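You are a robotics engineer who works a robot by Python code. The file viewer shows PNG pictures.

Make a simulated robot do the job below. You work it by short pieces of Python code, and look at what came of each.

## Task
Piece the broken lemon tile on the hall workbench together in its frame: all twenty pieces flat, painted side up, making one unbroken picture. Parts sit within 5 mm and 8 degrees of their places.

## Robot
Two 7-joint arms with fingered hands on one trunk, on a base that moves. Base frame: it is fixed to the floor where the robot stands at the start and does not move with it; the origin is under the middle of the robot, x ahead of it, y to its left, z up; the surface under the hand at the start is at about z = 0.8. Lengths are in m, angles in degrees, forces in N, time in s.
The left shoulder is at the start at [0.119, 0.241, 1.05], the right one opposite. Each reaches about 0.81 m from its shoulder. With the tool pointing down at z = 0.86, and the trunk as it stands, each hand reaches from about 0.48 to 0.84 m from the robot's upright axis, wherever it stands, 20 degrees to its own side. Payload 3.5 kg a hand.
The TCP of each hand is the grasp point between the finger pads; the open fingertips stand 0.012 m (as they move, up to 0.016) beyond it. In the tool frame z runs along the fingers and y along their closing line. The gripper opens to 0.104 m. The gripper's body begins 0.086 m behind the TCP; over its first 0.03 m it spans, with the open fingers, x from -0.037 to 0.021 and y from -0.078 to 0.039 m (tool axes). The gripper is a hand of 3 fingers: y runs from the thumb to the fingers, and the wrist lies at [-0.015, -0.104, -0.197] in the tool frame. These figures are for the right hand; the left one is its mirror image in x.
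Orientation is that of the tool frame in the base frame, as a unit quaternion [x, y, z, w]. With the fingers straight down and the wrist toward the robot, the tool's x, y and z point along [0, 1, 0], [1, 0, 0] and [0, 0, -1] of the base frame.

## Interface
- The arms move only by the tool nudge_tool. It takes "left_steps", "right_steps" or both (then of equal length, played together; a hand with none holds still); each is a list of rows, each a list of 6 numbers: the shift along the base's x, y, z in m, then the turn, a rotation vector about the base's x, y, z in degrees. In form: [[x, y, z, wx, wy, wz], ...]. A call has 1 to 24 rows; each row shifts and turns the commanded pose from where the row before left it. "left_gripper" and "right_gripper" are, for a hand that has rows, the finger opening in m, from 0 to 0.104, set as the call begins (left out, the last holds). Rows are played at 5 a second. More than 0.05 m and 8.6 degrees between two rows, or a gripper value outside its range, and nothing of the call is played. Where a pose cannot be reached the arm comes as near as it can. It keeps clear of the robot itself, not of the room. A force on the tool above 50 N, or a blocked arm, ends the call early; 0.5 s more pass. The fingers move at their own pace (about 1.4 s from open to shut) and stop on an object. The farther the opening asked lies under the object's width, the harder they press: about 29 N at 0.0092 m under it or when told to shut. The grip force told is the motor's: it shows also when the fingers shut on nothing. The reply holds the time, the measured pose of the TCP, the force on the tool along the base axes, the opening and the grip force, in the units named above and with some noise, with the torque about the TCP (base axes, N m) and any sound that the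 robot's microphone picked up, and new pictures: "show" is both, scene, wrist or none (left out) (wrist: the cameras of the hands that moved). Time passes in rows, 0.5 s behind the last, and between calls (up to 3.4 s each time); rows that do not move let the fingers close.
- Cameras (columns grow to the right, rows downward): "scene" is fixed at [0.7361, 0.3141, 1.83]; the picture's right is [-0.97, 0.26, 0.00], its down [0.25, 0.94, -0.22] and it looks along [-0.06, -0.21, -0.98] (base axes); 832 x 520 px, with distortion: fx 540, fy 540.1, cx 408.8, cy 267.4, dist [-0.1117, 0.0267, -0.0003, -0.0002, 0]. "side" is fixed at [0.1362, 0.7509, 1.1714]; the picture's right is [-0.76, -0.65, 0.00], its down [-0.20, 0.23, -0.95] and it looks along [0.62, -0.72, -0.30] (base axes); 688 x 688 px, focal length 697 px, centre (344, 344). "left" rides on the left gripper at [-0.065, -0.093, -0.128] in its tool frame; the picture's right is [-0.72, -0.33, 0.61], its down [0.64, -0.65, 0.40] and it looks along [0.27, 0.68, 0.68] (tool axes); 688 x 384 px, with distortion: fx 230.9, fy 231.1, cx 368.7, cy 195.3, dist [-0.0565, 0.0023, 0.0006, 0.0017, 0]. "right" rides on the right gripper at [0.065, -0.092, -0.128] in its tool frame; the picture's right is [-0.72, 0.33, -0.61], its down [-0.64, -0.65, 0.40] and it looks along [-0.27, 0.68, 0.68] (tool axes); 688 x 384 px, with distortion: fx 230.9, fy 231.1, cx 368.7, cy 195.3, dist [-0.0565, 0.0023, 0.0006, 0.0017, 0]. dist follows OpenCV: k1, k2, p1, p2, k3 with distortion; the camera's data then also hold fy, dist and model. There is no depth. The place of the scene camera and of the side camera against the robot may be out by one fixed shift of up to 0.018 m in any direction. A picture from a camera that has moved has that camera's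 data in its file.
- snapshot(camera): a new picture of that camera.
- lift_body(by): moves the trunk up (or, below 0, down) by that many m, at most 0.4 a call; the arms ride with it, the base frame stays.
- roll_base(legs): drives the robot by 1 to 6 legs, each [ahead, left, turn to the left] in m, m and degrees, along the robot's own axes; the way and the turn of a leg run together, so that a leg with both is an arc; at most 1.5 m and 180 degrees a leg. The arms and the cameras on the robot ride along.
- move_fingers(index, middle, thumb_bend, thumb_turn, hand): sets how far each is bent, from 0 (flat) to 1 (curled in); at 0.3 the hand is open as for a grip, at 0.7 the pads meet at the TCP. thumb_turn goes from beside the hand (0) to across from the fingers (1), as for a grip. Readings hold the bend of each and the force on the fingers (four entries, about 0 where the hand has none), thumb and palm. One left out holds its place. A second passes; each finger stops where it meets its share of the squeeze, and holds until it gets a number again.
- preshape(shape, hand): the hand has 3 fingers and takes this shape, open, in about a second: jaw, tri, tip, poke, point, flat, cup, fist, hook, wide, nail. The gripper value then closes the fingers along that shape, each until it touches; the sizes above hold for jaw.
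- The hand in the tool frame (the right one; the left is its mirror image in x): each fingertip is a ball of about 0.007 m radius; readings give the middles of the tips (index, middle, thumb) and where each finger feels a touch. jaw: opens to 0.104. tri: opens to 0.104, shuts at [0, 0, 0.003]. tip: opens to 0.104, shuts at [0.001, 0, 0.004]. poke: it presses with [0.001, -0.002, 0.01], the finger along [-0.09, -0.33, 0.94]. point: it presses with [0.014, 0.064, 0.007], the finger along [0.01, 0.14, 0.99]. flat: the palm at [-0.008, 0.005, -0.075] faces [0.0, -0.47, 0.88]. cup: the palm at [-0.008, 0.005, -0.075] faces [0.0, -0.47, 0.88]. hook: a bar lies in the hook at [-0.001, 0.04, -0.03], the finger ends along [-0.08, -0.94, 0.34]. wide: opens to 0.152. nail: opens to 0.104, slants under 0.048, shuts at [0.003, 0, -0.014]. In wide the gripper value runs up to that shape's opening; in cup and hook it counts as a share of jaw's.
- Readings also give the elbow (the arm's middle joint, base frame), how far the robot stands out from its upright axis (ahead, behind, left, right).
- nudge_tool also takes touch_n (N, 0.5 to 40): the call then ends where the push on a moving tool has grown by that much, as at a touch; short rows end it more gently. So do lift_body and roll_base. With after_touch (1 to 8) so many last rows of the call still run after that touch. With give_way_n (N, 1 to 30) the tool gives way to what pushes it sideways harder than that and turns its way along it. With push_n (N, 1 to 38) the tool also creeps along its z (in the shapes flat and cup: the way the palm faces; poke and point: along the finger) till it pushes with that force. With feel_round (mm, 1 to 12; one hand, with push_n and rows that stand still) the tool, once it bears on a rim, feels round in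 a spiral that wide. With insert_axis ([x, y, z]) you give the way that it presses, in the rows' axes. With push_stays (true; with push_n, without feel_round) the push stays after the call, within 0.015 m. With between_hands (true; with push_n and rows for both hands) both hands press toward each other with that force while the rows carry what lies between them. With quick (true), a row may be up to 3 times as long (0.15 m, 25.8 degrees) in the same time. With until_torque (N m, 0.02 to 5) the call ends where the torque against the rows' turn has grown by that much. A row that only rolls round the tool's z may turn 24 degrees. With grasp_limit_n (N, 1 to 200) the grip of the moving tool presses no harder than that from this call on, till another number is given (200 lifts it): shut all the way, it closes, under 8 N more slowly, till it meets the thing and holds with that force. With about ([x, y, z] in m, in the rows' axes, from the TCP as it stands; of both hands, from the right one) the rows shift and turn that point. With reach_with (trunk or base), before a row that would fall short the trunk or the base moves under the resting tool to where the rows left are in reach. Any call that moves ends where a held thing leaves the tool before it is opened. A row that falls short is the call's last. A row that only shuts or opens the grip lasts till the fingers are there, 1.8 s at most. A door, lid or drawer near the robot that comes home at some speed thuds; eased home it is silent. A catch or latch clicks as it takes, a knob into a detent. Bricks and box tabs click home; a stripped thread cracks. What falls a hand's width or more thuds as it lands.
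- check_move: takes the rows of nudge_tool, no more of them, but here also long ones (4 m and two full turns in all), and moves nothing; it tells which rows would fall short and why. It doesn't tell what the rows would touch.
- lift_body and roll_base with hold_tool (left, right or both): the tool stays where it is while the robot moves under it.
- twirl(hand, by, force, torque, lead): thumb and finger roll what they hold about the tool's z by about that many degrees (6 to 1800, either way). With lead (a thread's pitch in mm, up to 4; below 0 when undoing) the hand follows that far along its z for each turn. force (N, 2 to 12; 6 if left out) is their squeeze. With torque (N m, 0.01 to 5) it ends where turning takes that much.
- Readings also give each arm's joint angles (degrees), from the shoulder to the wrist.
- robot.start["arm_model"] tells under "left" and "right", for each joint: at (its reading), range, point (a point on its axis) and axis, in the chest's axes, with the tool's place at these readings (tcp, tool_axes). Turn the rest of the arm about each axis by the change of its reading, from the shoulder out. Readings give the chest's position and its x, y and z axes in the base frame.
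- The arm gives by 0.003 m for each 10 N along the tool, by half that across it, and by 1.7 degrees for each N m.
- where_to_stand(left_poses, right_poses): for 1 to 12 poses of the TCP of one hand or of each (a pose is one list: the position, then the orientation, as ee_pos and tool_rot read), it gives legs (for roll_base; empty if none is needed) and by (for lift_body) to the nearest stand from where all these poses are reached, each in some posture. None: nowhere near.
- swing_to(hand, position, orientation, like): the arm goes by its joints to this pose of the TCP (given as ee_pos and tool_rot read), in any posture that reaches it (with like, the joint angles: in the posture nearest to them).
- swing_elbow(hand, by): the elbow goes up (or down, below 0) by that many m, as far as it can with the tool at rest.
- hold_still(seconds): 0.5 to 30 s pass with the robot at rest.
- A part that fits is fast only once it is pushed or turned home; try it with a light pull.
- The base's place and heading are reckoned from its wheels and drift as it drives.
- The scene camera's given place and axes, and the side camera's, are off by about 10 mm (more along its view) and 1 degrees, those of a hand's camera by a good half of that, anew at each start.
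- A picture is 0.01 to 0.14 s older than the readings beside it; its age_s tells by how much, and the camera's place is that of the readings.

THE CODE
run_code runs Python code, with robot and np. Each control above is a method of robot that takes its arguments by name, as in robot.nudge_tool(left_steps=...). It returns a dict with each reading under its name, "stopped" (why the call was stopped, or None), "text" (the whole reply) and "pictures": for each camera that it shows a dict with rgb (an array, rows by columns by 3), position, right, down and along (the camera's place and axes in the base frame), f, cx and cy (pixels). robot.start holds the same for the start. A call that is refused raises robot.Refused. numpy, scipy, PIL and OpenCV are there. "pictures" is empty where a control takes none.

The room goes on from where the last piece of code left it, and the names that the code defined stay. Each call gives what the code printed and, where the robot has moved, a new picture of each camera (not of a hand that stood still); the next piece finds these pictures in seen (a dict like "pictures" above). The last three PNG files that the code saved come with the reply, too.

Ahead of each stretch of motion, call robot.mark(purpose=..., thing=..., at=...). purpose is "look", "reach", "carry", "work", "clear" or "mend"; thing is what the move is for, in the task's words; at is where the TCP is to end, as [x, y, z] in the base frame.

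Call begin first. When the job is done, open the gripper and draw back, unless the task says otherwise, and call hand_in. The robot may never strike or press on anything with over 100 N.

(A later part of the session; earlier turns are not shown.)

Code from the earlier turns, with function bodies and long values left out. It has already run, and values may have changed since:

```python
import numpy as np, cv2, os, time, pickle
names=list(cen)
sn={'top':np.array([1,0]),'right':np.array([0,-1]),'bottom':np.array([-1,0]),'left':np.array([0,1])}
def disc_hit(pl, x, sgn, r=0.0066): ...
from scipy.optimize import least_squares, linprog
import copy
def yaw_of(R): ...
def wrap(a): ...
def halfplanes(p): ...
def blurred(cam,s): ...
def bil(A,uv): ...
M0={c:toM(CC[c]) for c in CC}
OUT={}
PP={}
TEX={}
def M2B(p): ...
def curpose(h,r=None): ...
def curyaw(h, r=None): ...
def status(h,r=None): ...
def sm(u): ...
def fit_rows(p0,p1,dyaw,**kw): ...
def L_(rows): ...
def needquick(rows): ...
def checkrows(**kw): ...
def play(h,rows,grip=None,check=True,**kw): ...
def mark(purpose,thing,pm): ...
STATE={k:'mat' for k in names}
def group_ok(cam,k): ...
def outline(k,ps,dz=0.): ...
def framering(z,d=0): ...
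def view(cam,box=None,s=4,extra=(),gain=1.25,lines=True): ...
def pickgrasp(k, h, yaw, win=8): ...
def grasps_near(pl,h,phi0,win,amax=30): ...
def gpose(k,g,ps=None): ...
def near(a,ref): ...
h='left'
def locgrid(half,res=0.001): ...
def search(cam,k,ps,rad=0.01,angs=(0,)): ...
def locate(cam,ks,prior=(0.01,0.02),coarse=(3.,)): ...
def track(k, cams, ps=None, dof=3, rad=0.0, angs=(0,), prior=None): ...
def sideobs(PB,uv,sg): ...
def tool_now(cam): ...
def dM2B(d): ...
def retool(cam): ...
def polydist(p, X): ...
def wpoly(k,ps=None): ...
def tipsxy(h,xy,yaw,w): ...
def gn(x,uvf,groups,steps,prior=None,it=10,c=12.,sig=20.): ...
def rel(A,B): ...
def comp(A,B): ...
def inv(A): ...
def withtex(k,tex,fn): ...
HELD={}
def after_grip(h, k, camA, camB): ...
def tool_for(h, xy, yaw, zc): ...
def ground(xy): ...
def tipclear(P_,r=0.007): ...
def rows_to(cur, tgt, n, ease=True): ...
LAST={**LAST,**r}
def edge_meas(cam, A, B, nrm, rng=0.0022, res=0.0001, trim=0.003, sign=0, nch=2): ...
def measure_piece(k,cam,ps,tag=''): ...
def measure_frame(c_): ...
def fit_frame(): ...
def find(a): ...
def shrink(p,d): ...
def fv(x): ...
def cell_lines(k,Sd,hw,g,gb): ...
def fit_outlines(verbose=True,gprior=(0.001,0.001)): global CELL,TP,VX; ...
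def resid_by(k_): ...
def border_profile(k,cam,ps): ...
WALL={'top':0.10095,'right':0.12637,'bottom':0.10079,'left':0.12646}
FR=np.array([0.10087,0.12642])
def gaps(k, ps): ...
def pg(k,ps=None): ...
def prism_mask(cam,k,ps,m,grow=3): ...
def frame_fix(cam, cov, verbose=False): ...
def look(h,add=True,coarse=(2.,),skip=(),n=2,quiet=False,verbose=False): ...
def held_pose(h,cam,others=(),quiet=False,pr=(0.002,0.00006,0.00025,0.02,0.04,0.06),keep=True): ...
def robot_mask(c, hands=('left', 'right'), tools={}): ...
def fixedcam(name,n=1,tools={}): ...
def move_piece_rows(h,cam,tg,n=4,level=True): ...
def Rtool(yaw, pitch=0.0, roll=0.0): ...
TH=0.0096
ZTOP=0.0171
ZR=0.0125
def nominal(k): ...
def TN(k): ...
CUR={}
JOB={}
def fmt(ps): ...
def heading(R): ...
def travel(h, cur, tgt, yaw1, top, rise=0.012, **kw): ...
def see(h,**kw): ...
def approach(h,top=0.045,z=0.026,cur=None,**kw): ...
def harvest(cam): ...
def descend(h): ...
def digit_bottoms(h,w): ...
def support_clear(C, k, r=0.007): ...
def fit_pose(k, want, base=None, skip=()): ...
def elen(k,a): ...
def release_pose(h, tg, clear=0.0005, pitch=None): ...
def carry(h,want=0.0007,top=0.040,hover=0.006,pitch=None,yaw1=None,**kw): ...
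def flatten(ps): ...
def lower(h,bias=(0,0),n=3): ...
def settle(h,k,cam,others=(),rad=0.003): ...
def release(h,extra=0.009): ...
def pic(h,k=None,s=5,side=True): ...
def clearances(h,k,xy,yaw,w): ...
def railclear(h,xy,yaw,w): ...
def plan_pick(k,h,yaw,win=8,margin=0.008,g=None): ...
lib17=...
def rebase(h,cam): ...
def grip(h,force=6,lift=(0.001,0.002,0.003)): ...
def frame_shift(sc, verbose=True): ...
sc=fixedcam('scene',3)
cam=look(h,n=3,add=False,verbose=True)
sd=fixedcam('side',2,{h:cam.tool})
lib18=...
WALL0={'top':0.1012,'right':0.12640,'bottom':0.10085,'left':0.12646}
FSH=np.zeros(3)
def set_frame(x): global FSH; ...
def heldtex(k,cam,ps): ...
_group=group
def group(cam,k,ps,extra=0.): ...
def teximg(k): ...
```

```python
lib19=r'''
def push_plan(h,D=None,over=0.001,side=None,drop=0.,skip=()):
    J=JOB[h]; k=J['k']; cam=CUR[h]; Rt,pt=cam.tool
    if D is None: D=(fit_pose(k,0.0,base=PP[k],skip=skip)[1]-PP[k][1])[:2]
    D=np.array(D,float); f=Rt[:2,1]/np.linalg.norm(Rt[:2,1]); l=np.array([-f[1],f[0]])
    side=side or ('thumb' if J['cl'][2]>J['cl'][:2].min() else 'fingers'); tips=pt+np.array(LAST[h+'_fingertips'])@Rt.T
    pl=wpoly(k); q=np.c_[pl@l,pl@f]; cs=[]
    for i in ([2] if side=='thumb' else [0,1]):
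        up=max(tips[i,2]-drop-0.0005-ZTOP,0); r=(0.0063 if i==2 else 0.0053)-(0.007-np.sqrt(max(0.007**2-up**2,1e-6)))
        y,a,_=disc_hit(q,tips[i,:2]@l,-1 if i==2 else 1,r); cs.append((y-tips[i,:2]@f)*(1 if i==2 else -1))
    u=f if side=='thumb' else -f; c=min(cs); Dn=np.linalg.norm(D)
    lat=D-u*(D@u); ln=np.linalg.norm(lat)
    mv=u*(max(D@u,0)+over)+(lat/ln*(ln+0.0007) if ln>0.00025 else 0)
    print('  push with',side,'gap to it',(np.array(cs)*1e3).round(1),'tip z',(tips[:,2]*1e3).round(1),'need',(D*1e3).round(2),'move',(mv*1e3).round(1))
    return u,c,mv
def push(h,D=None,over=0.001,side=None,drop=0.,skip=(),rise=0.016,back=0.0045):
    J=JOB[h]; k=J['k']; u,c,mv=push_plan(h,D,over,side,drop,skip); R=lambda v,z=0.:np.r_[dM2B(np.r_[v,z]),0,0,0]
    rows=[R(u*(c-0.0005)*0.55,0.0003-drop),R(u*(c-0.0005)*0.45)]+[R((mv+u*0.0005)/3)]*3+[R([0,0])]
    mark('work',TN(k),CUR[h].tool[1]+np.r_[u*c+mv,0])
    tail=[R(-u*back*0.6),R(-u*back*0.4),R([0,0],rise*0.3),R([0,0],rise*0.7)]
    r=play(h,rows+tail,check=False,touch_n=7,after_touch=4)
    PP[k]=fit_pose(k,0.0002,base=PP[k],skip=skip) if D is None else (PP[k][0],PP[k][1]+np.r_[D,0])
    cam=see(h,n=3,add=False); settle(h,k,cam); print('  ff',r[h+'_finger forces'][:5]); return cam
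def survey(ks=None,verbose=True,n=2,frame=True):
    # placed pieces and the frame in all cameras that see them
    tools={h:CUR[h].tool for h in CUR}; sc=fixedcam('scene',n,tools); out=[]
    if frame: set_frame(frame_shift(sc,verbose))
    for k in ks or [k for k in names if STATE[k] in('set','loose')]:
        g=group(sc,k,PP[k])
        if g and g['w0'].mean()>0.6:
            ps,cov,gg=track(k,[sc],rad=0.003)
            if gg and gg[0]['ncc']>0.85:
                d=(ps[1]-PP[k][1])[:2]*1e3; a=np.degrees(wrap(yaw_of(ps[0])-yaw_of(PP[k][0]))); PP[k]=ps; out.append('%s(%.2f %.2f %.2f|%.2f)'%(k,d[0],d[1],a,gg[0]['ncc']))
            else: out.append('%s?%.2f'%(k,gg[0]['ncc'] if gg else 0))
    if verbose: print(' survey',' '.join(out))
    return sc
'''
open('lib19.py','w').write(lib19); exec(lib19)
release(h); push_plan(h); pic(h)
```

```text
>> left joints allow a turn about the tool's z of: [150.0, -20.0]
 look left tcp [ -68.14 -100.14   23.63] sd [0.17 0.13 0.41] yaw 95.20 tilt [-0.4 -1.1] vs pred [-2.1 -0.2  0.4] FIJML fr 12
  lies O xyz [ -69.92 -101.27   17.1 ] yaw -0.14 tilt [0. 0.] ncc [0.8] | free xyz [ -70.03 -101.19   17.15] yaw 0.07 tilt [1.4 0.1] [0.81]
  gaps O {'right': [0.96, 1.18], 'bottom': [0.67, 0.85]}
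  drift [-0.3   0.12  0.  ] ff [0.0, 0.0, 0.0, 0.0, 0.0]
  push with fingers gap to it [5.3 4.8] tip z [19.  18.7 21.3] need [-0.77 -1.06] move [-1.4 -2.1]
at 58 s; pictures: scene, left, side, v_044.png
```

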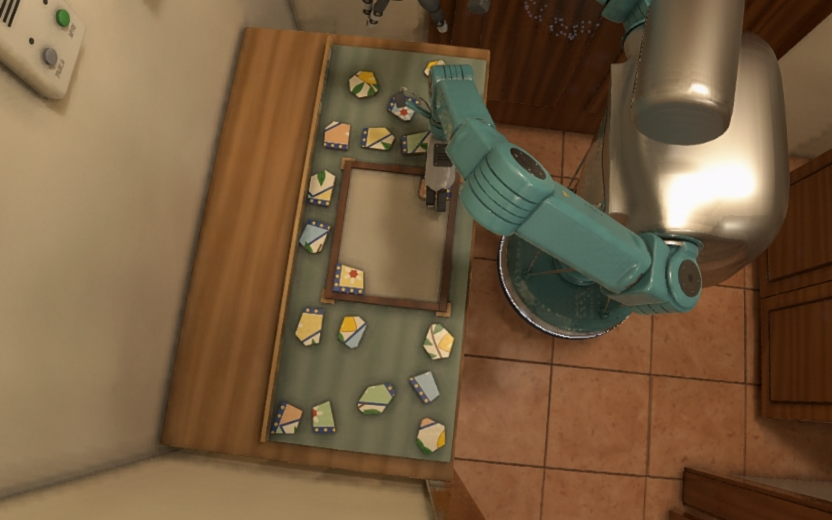

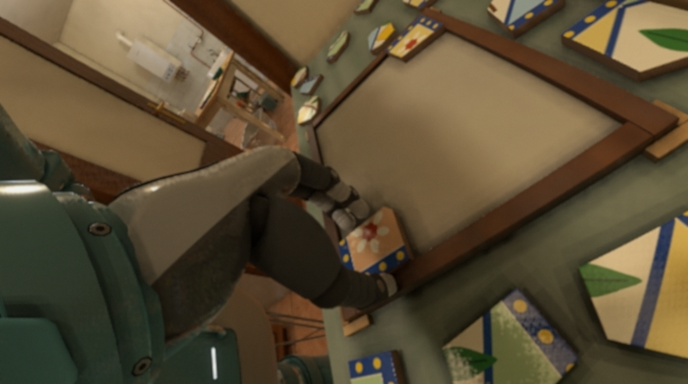

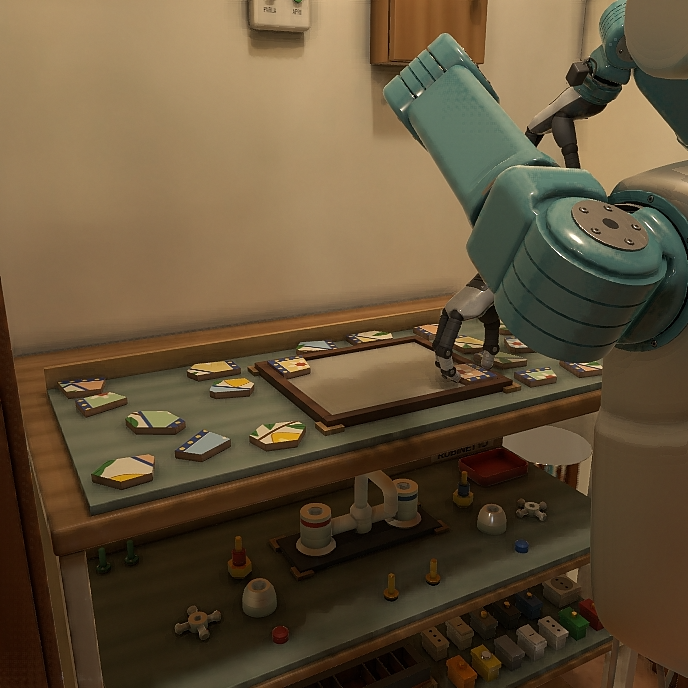

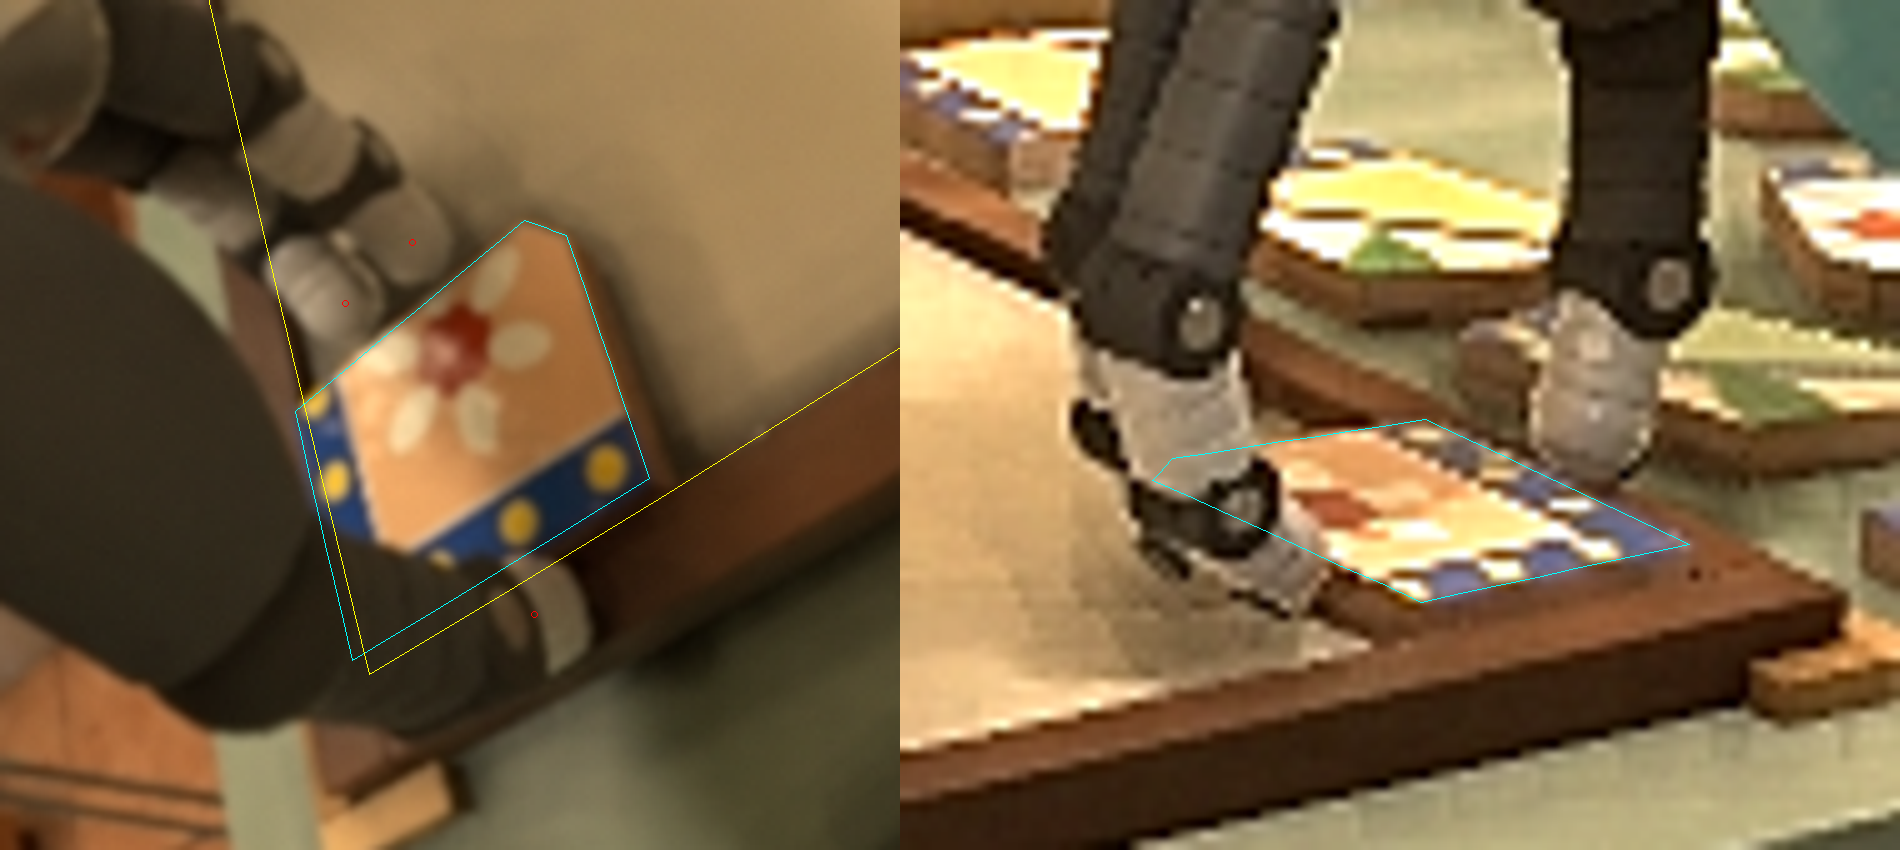

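```python
push(h); status(h); STATE['O']='set'; survey(); pg('O'); pg('M'); pic(h)
```

```text
push with fingers gap to it [5.3 4.8] tip z [19.  18.7 21.3] need [-0.77 -1.06] move [-1.4 -2.1]
  >> left joints allow a turn about the tool's z of: [150.0, -20.0]
 look left tcp [ -69.34 -101.54   39.65] sd [0.16 0.12 0.43] yaw 95.21 tilt [-0.4 -1.2] vs pred [-1.2  0.7  0.1] FIJMLK fr 12
  lies O xyz [ -70.17 -101.57   17.1 ] yaw 0.15 tilt [0. 0.] ncc [0.9] | free xyz [ -70.14 -101.57   17.17] yaw 0.05 tilt [ 0.  -0.6] [0.9]
  gaps O {'right': [0.8, 0.73], 'bottom': [0.55, 0.5]}
  ff [0.0, 0.0, 0.0, 0.1, 0.0]
 left t60.2 pM [ -69.4 -102.3   40.5] yaw 95.2 F [-0.3, 0.2, -1.0] w 0.0524 grip 0.1 ff [0.0, 0.0, 0.0, 0.1, 0.0] q [137, -7, -124, 89, 122, -93, 172] elb [-0.15  0.03  0.38]
 frame shift [0.07 0.18] rot -0.02 27 med res 0.00055
 survey M(0.08 0.03 0.06|0.98)
  gaps O {'right': [0.72, 0.65], 'bottom': [0.88, 0.83]}
  gaps M {'left': [0.46, 0.43], 'top': [-0.47, -0.49]}
at 60 s; pictures: scene, left, side, v_045.png
```

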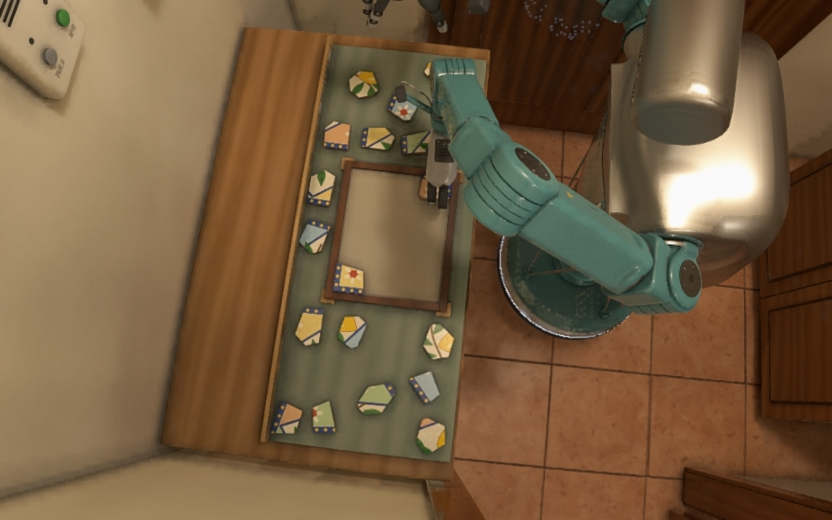

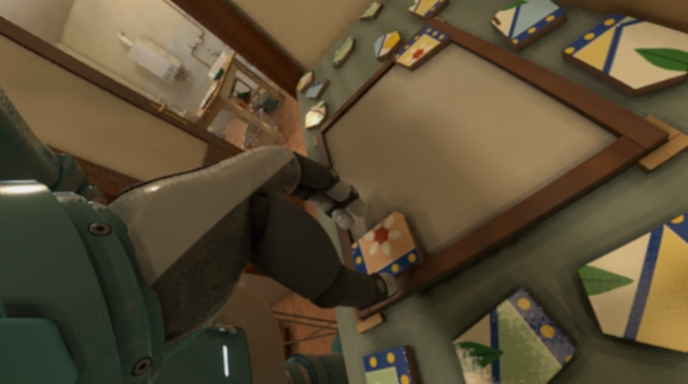

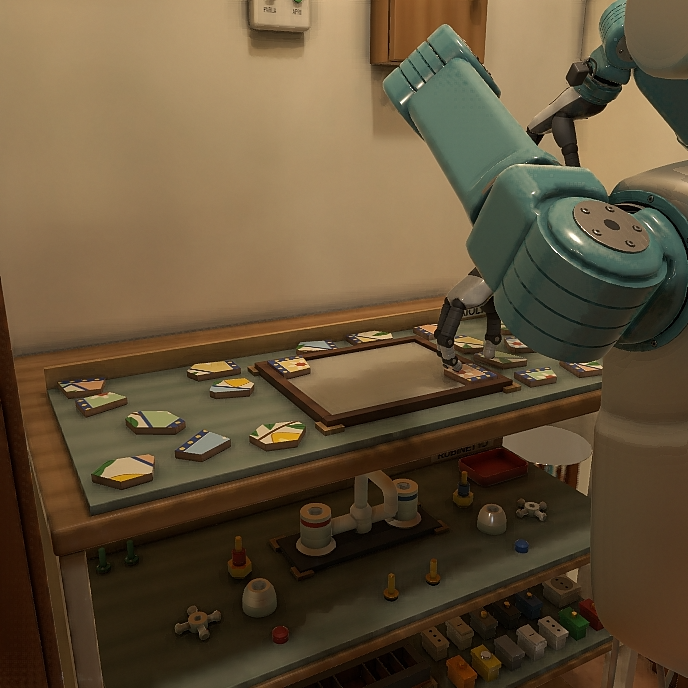

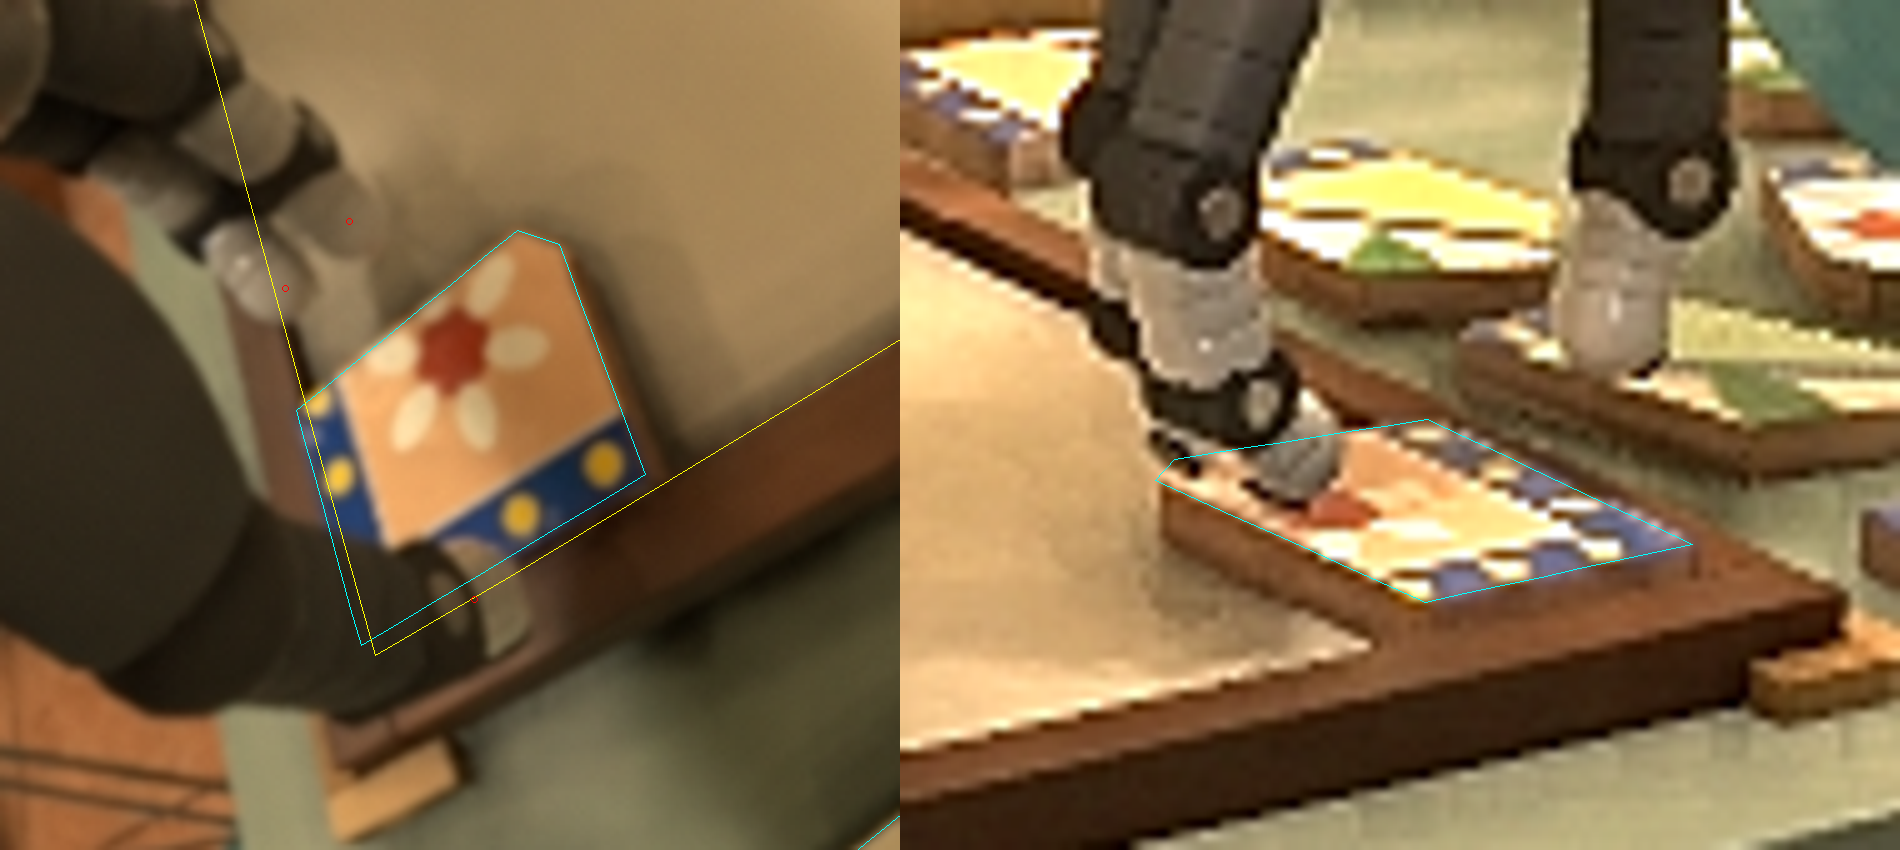

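```python
def frame_shift(sc,verbose=True):
    ref=M0[sc.name]; A_=[];b_=[];S_=[]; c=copy.copy(sc); c.mask=sc.mask.copy()
    for k in names:
        if STATE[k] in('set','held','loose'): prism_mask(sc,k,PP[k],c.mask,2)
    for side,nn in sn.items():
        nrm=np.r_[nn,0.]; t=np.array([-nn[1],nn[0],0.]); hw=(FR[0] if nn[0] else FR[1]); hl=FR[1] if nn[0] else FR[0]
        for s0 in np.arange(-hl+0.012,hl-0.035,0.025):
            A=nrm*hw+t*s0+[0,0,ZR]; B=A+t*0.027
            m0=edge_meas(ref,A,B,nrm,rng=0.003,nch=1,trim=0.001,sign=-1); m1=edge_meas(c,A,B,nrm,rng=0.003,nch=1,trim=0.001,sign=-1)
            if m0 and m1 and m1[0]['n']==m0[0]['n']:
                cc=(A+B)/2; A_.append([nn[0],nn[1],cc[0]*nn[1]-cc[1]*nn[0]]); b_.append(m1[0]['off']-m0[0]['off']); S_.append(side[0])
    if len(b_)<3: return FSH
    A_=np.array(A_);b_=np.array(b_); o=least_squares(lambda x:np.r_[(A_@x-b_)/0.0001,(x-FSH)/[0.0005,0.0005,0.004]],FSH,loss='soft_l1',x_scale=1e-3)
    if verbose: print(' frame shift',(o.x[:2]*1e3).round(2),'rot %.2f'%np.degrees(o.x[2]),' '.join('%s%.2f'%(a,np.median(b_[np.array(S_)==a])*1e3) for a in sorted(set(S_))))
    return o.x
survey()
def chk2(h,wps):
    p,R=curpose(h); y=curyaw(h); rows=[]
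    for (pm,ym) in wps:
        pb=M2B(pm); n=max(1,int(np.ceil(abs(ym-y)/100)))
        for i in range(n): rows.append(list((pb-p)/n)+[0,0,(ym-y)/n])
        p,y=pb,ym
    return robot.check_move(**{h+'_steps':L_(rows)})
for k_,h_,y_ in [('K','left',-88),('I','left',-86),('I','left',80),('R','left',92),('J','left',78),('E','left',-96),('E','right',87),('E','right',-96)]:
    a=PP[k_][1][:2]; rr=chk2(h_,[(np.r_[0.05,a[1]*0.5,0.06],y_*0.6),(np.r_[a,0.045],y_),(np.r_[a,0.011],y_)]); print(k_,h_,y_,rr['text'].split('\n')[0][:330])
```

```text
frame shift [0.56 0.13] rot -0.15 b-0.99 l-1.32 r-0.19 t0.40
 survey M(-0.00 -0.00 -0.01|0.98)
K left -88 left hand would fall short: row 3, 4 (row 3: the arm is stretched; short by 0.012 m and 3.0 degrees; the last pose is in reach with the trunk moved by -0.05 m; with reach_with the robot looks for a place from which the rows are in reach)
I left -86 every row is in reach
I left 80 left hand would fall short: row 2, 3 (row 2: the arm is stretched; short by 0.013 m and 4.0 degrees; the last pose is in reach with the trunk moved by -0.05 m; with reach_with the robot looks for a place from which the rows are in reach)
R left 92 left hand would fall short: row 2, 3 (row 2: the arm is stretched; short by 0.004 m and 1.0 degrees; the last pose is in reach with the trunk moved by -0.05 m; with reach_with the robot looks for a place from which the rows are in reach)
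J left 78 every row is in reach
E left -96 left hand would fall short: row 3, 4 (row 3: the arm is stretched; short by 0.019 m and 5.0 degrees; the last pose is in reach with the trunk moved by -0.1 m; with reach_with the robot looks for a place from which the rows are in reach)
E right 87 right hand would fall short: row 1, 2, 3 (row 1: the arm would meet the other arm; short by 0.155 m and 29.0 degrees; another posture of the arm reaches the last pose; with reach_with the robot looks for a place from which the rows are in reach)
E right -96 right hand would fall short: row 1, 2, 3 (row 1: the arm would meet the other arm; short by 0.154 m and 32.0 degrees; no clear posture reaches the last pose from here; it does with the base 0.1 m ahead and 0.0 to the left and the trunk moved by -0.15; with reach_with the robot looks for a place from which the rows are in reach)
at 60 s; pictures: scene, side
```

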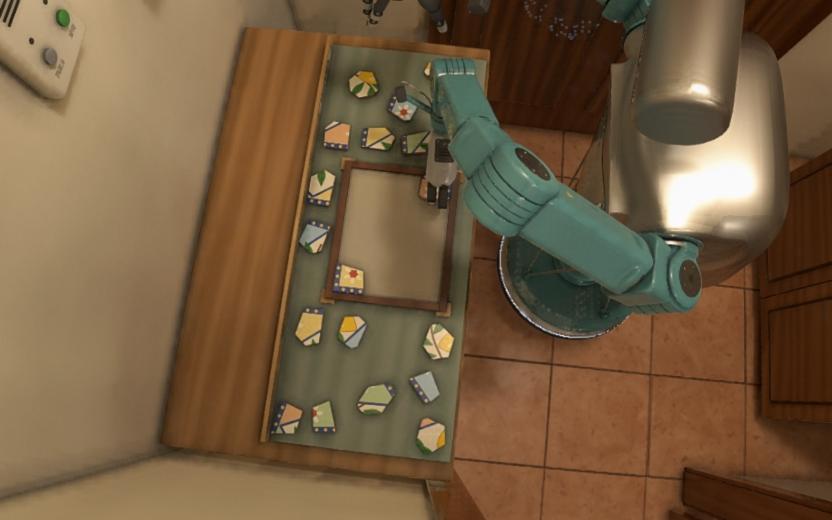

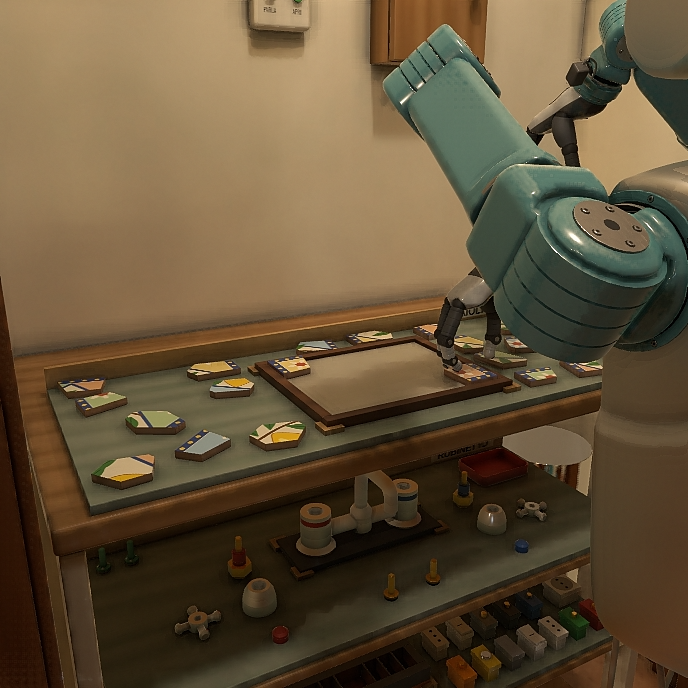

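```python
import inspect, glob, re
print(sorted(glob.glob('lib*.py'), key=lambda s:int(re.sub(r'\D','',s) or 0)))
# index of final definitions
last={}
for f in sorted(glob.glob('lib*.py'), key=lambda s:int(re.sub(r'\D','',s) or 0)):
    src=open(f).read()
    for m in re.finditer(r'^def (\w+)\((.*)\):',src,re.M):
        last[m.group(1)]=(f,m.group(2))
for k,v in last.items(): print(k,v)
```

```text
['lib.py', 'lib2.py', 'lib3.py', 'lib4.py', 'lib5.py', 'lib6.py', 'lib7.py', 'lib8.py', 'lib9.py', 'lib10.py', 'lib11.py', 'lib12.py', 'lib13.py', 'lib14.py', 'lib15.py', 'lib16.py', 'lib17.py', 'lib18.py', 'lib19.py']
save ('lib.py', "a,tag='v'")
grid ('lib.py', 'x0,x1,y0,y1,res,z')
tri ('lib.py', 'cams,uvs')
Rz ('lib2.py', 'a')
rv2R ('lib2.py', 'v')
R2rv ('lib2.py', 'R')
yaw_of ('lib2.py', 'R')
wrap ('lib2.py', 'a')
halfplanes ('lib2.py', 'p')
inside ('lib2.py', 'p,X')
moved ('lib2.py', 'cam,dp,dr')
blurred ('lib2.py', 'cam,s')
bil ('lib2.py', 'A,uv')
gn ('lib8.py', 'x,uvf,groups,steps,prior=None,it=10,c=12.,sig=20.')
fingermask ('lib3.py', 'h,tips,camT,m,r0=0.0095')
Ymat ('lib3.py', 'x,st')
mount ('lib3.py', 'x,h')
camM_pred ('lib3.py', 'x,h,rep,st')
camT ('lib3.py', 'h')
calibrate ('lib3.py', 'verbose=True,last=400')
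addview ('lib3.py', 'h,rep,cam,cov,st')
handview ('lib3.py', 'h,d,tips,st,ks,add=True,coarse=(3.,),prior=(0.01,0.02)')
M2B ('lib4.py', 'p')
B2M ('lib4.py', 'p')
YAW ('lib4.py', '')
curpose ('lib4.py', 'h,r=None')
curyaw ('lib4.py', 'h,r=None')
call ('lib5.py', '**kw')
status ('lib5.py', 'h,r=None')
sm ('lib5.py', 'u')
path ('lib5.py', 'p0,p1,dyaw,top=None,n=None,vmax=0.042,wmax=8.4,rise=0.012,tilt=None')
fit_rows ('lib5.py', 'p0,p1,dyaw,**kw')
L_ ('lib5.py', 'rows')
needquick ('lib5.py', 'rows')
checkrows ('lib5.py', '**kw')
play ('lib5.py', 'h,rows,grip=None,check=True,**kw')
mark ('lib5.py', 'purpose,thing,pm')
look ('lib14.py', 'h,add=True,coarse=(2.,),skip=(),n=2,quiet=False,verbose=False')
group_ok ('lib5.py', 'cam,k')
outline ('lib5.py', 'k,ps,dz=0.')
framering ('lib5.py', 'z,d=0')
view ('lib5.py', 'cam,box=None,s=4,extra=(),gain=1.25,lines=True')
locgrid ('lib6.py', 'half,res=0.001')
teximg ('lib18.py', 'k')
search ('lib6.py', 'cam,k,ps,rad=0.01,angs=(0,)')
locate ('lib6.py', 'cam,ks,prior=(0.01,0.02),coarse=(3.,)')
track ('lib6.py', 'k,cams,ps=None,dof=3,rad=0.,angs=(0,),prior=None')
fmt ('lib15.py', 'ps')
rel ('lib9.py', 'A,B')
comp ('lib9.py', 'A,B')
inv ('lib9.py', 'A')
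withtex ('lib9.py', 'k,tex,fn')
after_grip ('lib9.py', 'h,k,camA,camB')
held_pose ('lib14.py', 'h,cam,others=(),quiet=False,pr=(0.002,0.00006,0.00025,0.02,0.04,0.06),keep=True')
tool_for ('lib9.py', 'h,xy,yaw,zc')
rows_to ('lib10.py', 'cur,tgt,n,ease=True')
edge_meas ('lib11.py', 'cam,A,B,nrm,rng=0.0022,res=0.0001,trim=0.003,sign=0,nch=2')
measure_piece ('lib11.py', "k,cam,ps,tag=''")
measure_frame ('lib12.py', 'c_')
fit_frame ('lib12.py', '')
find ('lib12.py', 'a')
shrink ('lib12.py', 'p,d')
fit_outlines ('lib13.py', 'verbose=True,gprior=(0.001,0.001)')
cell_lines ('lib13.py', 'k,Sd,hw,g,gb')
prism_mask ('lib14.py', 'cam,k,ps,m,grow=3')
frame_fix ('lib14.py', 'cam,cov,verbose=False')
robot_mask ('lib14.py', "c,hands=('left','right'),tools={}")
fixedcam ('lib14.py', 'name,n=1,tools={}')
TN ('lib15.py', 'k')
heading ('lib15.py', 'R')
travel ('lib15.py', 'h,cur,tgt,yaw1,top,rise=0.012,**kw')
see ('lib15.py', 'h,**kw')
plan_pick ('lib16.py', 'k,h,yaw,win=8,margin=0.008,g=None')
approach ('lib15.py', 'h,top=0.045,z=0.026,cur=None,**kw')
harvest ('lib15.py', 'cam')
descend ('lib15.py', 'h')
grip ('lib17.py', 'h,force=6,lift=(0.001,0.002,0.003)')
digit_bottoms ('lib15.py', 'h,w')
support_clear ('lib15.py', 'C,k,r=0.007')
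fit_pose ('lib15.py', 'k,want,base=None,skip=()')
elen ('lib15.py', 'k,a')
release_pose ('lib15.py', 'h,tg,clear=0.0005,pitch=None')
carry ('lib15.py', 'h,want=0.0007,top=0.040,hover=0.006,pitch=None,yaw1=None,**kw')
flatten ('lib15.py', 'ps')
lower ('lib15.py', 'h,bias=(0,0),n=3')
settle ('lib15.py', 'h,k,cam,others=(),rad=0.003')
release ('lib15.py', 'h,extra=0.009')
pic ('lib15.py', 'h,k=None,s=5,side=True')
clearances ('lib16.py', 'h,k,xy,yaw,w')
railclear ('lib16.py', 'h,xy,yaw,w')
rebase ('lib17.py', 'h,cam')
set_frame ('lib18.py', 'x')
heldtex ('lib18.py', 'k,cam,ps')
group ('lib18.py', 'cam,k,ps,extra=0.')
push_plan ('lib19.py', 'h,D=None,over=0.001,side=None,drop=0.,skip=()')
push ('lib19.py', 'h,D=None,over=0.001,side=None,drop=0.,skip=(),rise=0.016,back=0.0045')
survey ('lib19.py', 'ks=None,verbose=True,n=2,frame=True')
at 60 s; pictures: none, as the robot has not moved
```

```python
def src(*names):
    for n in names:
        f=last[n][0]; s=open(f).read()
        ms=list(re.finditer(r'^def %s\(.*?(?=^\S)'%n,s+'\nX',re.M|re.S))
        print(ms[-1].group(0).rstrip())
src('M2B','B2M','YAW','curpose','curyaw','call','status','sm','path','fit_rows','L_','needquick','checkrows','play','mark','TN','heading','travel','see','rows_to','tool_for')
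```

```text
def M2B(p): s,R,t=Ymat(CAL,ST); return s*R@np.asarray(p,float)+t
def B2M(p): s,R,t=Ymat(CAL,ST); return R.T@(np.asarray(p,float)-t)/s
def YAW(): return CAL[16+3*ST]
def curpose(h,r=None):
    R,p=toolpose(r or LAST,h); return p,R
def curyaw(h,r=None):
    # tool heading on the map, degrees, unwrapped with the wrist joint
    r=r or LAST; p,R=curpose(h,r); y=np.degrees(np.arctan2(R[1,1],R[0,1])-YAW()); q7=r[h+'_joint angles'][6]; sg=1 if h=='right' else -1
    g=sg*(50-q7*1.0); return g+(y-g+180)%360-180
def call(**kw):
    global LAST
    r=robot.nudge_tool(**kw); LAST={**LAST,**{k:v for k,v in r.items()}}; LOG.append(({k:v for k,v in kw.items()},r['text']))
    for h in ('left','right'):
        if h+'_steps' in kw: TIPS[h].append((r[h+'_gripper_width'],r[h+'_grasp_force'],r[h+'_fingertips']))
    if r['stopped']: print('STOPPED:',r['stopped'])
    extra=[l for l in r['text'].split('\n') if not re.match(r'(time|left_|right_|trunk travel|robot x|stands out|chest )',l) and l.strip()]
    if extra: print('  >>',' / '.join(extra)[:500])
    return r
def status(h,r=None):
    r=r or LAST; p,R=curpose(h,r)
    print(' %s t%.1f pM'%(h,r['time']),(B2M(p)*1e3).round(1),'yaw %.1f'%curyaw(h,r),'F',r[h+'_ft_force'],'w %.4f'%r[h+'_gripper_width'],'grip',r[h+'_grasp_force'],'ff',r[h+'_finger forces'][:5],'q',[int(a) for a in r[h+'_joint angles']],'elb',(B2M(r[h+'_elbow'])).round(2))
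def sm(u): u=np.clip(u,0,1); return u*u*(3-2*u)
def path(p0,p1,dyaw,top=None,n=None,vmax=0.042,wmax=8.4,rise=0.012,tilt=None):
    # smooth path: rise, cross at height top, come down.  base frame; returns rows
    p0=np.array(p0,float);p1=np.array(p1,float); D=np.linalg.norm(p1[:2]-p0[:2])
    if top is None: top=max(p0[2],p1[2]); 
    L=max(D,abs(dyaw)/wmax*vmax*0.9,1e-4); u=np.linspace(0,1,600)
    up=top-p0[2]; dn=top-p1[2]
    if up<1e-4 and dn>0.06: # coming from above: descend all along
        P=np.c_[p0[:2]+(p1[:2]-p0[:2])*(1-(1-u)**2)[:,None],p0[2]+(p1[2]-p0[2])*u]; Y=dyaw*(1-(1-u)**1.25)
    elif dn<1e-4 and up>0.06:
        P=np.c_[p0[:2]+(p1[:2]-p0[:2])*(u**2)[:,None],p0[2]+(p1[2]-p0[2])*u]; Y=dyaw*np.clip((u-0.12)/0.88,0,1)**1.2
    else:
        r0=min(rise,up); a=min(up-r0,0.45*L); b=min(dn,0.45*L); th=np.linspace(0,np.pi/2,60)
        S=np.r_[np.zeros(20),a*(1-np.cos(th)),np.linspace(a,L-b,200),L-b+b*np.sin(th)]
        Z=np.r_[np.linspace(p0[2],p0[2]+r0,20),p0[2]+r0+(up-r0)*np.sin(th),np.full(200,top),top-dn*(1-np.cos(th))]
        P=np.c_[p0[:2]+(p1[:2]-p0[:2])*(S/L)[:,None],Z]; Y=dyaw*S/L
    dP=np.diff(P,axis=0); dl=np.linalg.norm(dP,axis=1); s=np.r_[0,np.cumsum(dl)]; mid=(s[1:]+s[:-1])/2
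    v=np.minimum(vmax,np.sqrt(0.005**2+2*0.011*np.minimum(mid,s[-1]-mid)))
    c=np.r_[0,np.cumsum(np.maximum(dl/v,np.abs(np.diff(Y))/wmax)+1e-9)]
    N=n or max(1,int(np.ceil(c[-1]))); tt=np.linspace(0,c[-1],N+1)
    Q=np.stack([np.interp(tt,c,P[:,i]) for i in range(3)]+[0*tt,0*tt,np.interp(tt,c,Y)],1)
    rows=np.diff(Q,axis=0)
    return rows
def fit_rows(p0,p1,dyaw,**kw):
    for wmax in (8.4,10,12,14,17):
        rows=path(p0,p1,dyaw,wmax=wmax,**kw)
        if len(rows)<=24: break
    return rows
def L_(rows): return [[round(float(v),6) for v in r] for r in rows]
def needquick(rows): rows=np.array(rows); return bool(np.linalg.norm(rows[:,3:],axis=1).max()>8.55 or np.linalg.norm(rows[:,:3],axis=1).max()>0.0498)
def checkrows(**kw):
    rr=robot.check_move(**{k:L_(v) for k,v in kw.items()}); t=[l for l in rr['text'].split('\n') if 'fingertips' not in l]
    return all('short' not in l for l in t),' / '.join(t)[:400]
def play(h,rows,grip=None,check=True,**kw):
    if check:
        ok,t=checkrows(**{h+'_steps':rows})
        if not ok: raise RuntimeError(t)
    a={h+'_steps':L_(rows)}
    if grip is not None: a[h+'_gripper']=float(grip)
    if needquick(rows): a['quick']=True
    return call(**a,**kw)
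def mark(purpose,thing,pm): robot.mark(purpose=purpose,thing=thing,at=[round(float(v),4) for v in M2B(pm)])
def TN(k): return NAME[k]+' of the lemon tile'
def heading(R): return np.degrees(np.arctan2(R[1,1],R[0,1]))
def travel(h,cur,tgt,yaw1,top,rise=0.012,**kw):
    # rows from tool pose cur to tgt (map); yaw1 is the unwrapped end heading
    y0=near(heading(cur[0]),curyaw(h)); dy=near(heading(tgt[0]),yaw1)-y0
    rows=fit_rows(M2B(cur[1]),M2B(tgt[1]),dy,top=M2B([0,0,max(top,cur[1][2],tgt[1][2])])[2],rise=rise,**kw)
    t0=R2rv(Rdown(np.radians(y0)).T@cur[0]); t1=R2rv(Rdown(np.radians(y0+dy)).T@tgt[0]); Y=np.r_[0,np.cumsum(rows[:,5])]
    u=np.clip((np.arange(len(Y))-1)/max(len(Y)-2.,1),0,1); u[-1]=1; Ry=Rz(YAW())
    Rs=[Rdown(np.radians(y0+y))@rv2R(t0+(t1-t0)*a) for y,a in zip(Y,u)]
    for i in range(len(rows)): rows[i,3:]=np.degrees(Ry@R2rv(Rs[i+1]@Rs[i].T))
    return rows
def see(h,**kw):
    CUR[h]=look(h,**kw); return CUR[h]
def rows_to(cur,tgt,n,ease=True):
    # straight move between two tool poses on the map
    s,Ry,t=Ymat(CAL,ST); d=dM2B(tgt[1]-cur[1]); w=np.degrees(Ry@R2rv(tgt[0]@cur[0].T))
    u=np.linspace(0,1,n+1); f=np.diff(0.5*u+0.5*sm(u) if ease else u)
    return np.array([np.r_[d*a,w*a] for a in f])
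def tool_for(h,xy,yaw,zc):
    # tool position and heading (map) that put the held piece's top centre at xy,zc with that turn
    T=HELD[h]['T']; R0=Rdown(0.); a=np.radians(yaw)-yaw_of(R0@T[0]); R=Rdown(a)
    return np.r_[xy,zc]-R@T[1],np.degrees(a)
at 60 s; pictures: none, as the robot has not moved
```

```python
src('plan_pick','clearances','railclear','approach','harvest','descend','grip','rebase','after_grip')
```

```text
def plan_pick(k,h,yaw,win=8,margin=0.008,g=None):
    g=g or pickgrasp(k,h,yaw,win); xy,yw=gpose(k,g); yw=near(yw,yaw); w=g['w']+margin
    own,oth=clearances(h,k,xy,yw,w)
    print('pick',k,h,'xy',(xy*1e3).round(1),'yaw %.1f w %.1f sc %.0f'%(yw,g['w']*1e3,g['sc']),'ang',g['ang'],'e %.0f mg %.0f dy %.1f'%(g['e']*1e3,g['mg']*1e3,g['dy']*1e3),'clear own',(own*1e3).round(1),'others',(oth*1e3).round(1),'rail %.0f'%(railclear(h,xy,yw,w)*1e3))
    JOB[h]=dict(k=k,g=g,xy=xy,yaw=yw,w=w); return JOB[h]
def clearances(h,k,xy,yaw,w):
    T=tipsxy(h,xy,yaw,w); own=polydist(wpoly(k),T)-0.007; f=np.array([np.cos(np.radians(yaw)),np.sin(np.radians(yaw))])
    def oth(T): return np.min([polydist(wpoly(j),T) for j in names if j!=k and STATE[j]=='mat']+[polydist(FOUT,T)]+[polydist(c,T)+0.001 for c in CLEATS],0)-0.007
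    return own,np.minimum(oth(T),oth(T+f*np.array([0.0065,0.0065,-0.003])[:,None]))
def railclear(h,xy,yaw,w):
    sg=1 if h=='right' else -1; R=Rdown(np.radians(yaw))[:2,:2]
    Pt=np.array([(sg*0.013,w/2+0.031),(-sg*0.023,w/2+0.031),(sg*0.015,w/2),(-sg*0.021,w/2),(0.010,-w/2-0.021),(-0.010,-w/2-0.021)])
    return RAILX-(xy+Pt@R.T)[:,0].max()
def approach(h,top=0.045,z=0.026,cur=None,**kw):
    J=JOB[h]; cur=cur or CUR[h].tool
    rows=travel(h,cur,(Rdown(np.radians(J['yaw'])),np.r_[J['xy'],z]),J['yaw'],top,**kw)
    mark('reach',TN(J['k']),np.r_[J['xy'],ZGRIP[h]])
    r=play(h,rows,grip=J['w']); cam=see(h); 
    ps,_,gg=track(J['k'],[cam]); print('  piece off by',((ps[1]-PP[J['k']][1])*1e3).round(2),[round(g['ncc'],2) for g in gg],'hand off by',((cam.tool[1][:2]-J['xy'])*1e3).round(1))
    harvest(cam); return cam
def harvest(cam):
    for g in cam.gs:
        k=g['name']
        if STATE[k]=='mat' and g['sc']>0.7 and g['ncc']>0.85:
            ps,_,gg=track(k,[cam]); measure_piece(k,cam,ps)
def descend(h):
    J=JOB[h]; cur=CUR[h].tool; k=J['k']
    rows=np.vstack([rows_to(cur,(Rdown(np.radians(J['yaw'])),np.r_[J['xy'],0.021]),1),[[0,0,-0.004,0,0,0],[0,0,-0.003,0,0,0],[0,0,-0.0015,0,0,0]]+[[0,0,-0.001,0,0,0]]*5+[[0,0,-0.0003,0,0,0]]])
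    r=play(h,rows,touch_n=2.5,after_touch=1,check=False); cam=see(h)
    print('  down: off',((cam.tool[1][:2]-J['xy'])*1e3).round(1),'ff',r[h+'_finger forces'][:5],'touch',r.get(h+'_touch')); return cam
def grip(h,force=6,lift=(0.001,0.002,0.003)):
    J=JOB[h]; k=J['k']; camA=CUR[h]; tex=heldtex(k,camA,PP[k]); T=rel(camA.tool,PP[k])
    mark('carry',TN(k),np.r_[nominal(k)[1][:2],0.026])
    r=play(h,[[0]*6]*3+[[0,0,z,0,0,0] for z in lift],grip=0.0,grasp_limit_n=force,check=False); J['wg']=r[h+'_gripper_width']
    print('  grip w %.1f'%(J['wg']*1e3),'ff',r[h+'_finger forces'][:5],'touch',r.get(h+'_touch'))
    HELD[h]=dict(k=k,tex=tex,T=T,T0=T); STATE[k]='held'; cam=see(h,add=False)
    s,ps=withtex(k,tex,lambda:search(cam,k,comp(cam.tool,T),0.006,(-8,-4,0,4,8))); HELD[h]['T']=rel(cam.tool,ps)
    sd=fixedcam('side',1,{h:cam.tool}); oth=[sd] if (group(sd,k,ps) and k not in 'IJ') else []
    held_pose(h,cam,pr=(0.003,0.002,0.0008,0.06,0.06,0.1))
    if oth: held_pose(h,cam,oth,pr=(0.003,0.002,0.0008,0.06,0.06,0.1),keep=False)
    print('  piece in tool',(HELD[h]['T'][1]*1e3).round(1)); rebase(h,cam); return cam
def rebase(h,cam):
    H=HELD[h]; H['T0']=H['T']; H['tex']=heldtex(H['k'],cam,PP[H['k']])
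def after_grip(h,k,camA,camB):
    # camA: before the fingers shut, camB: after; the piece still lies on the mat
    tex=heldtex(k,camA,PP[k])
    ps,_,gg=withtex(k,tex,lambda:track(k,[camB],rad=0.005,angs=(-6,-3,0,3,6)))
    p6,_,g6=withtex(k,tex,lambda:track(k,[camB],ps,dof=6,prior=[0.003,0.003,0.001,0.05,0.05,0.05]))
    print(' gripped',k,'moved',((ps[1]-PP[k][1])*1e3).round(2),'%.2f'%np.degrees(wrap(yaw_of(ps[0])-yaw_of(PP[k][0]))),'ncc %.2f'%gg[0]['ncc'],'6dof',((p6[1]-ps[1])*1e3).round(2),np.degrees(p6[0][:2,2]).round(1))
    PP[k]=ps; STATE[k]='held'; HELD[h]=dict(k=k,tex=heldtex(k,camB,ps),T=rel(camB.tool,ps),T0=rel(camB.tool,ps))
at 60 s; pictures: none, as the robot has not moved
```

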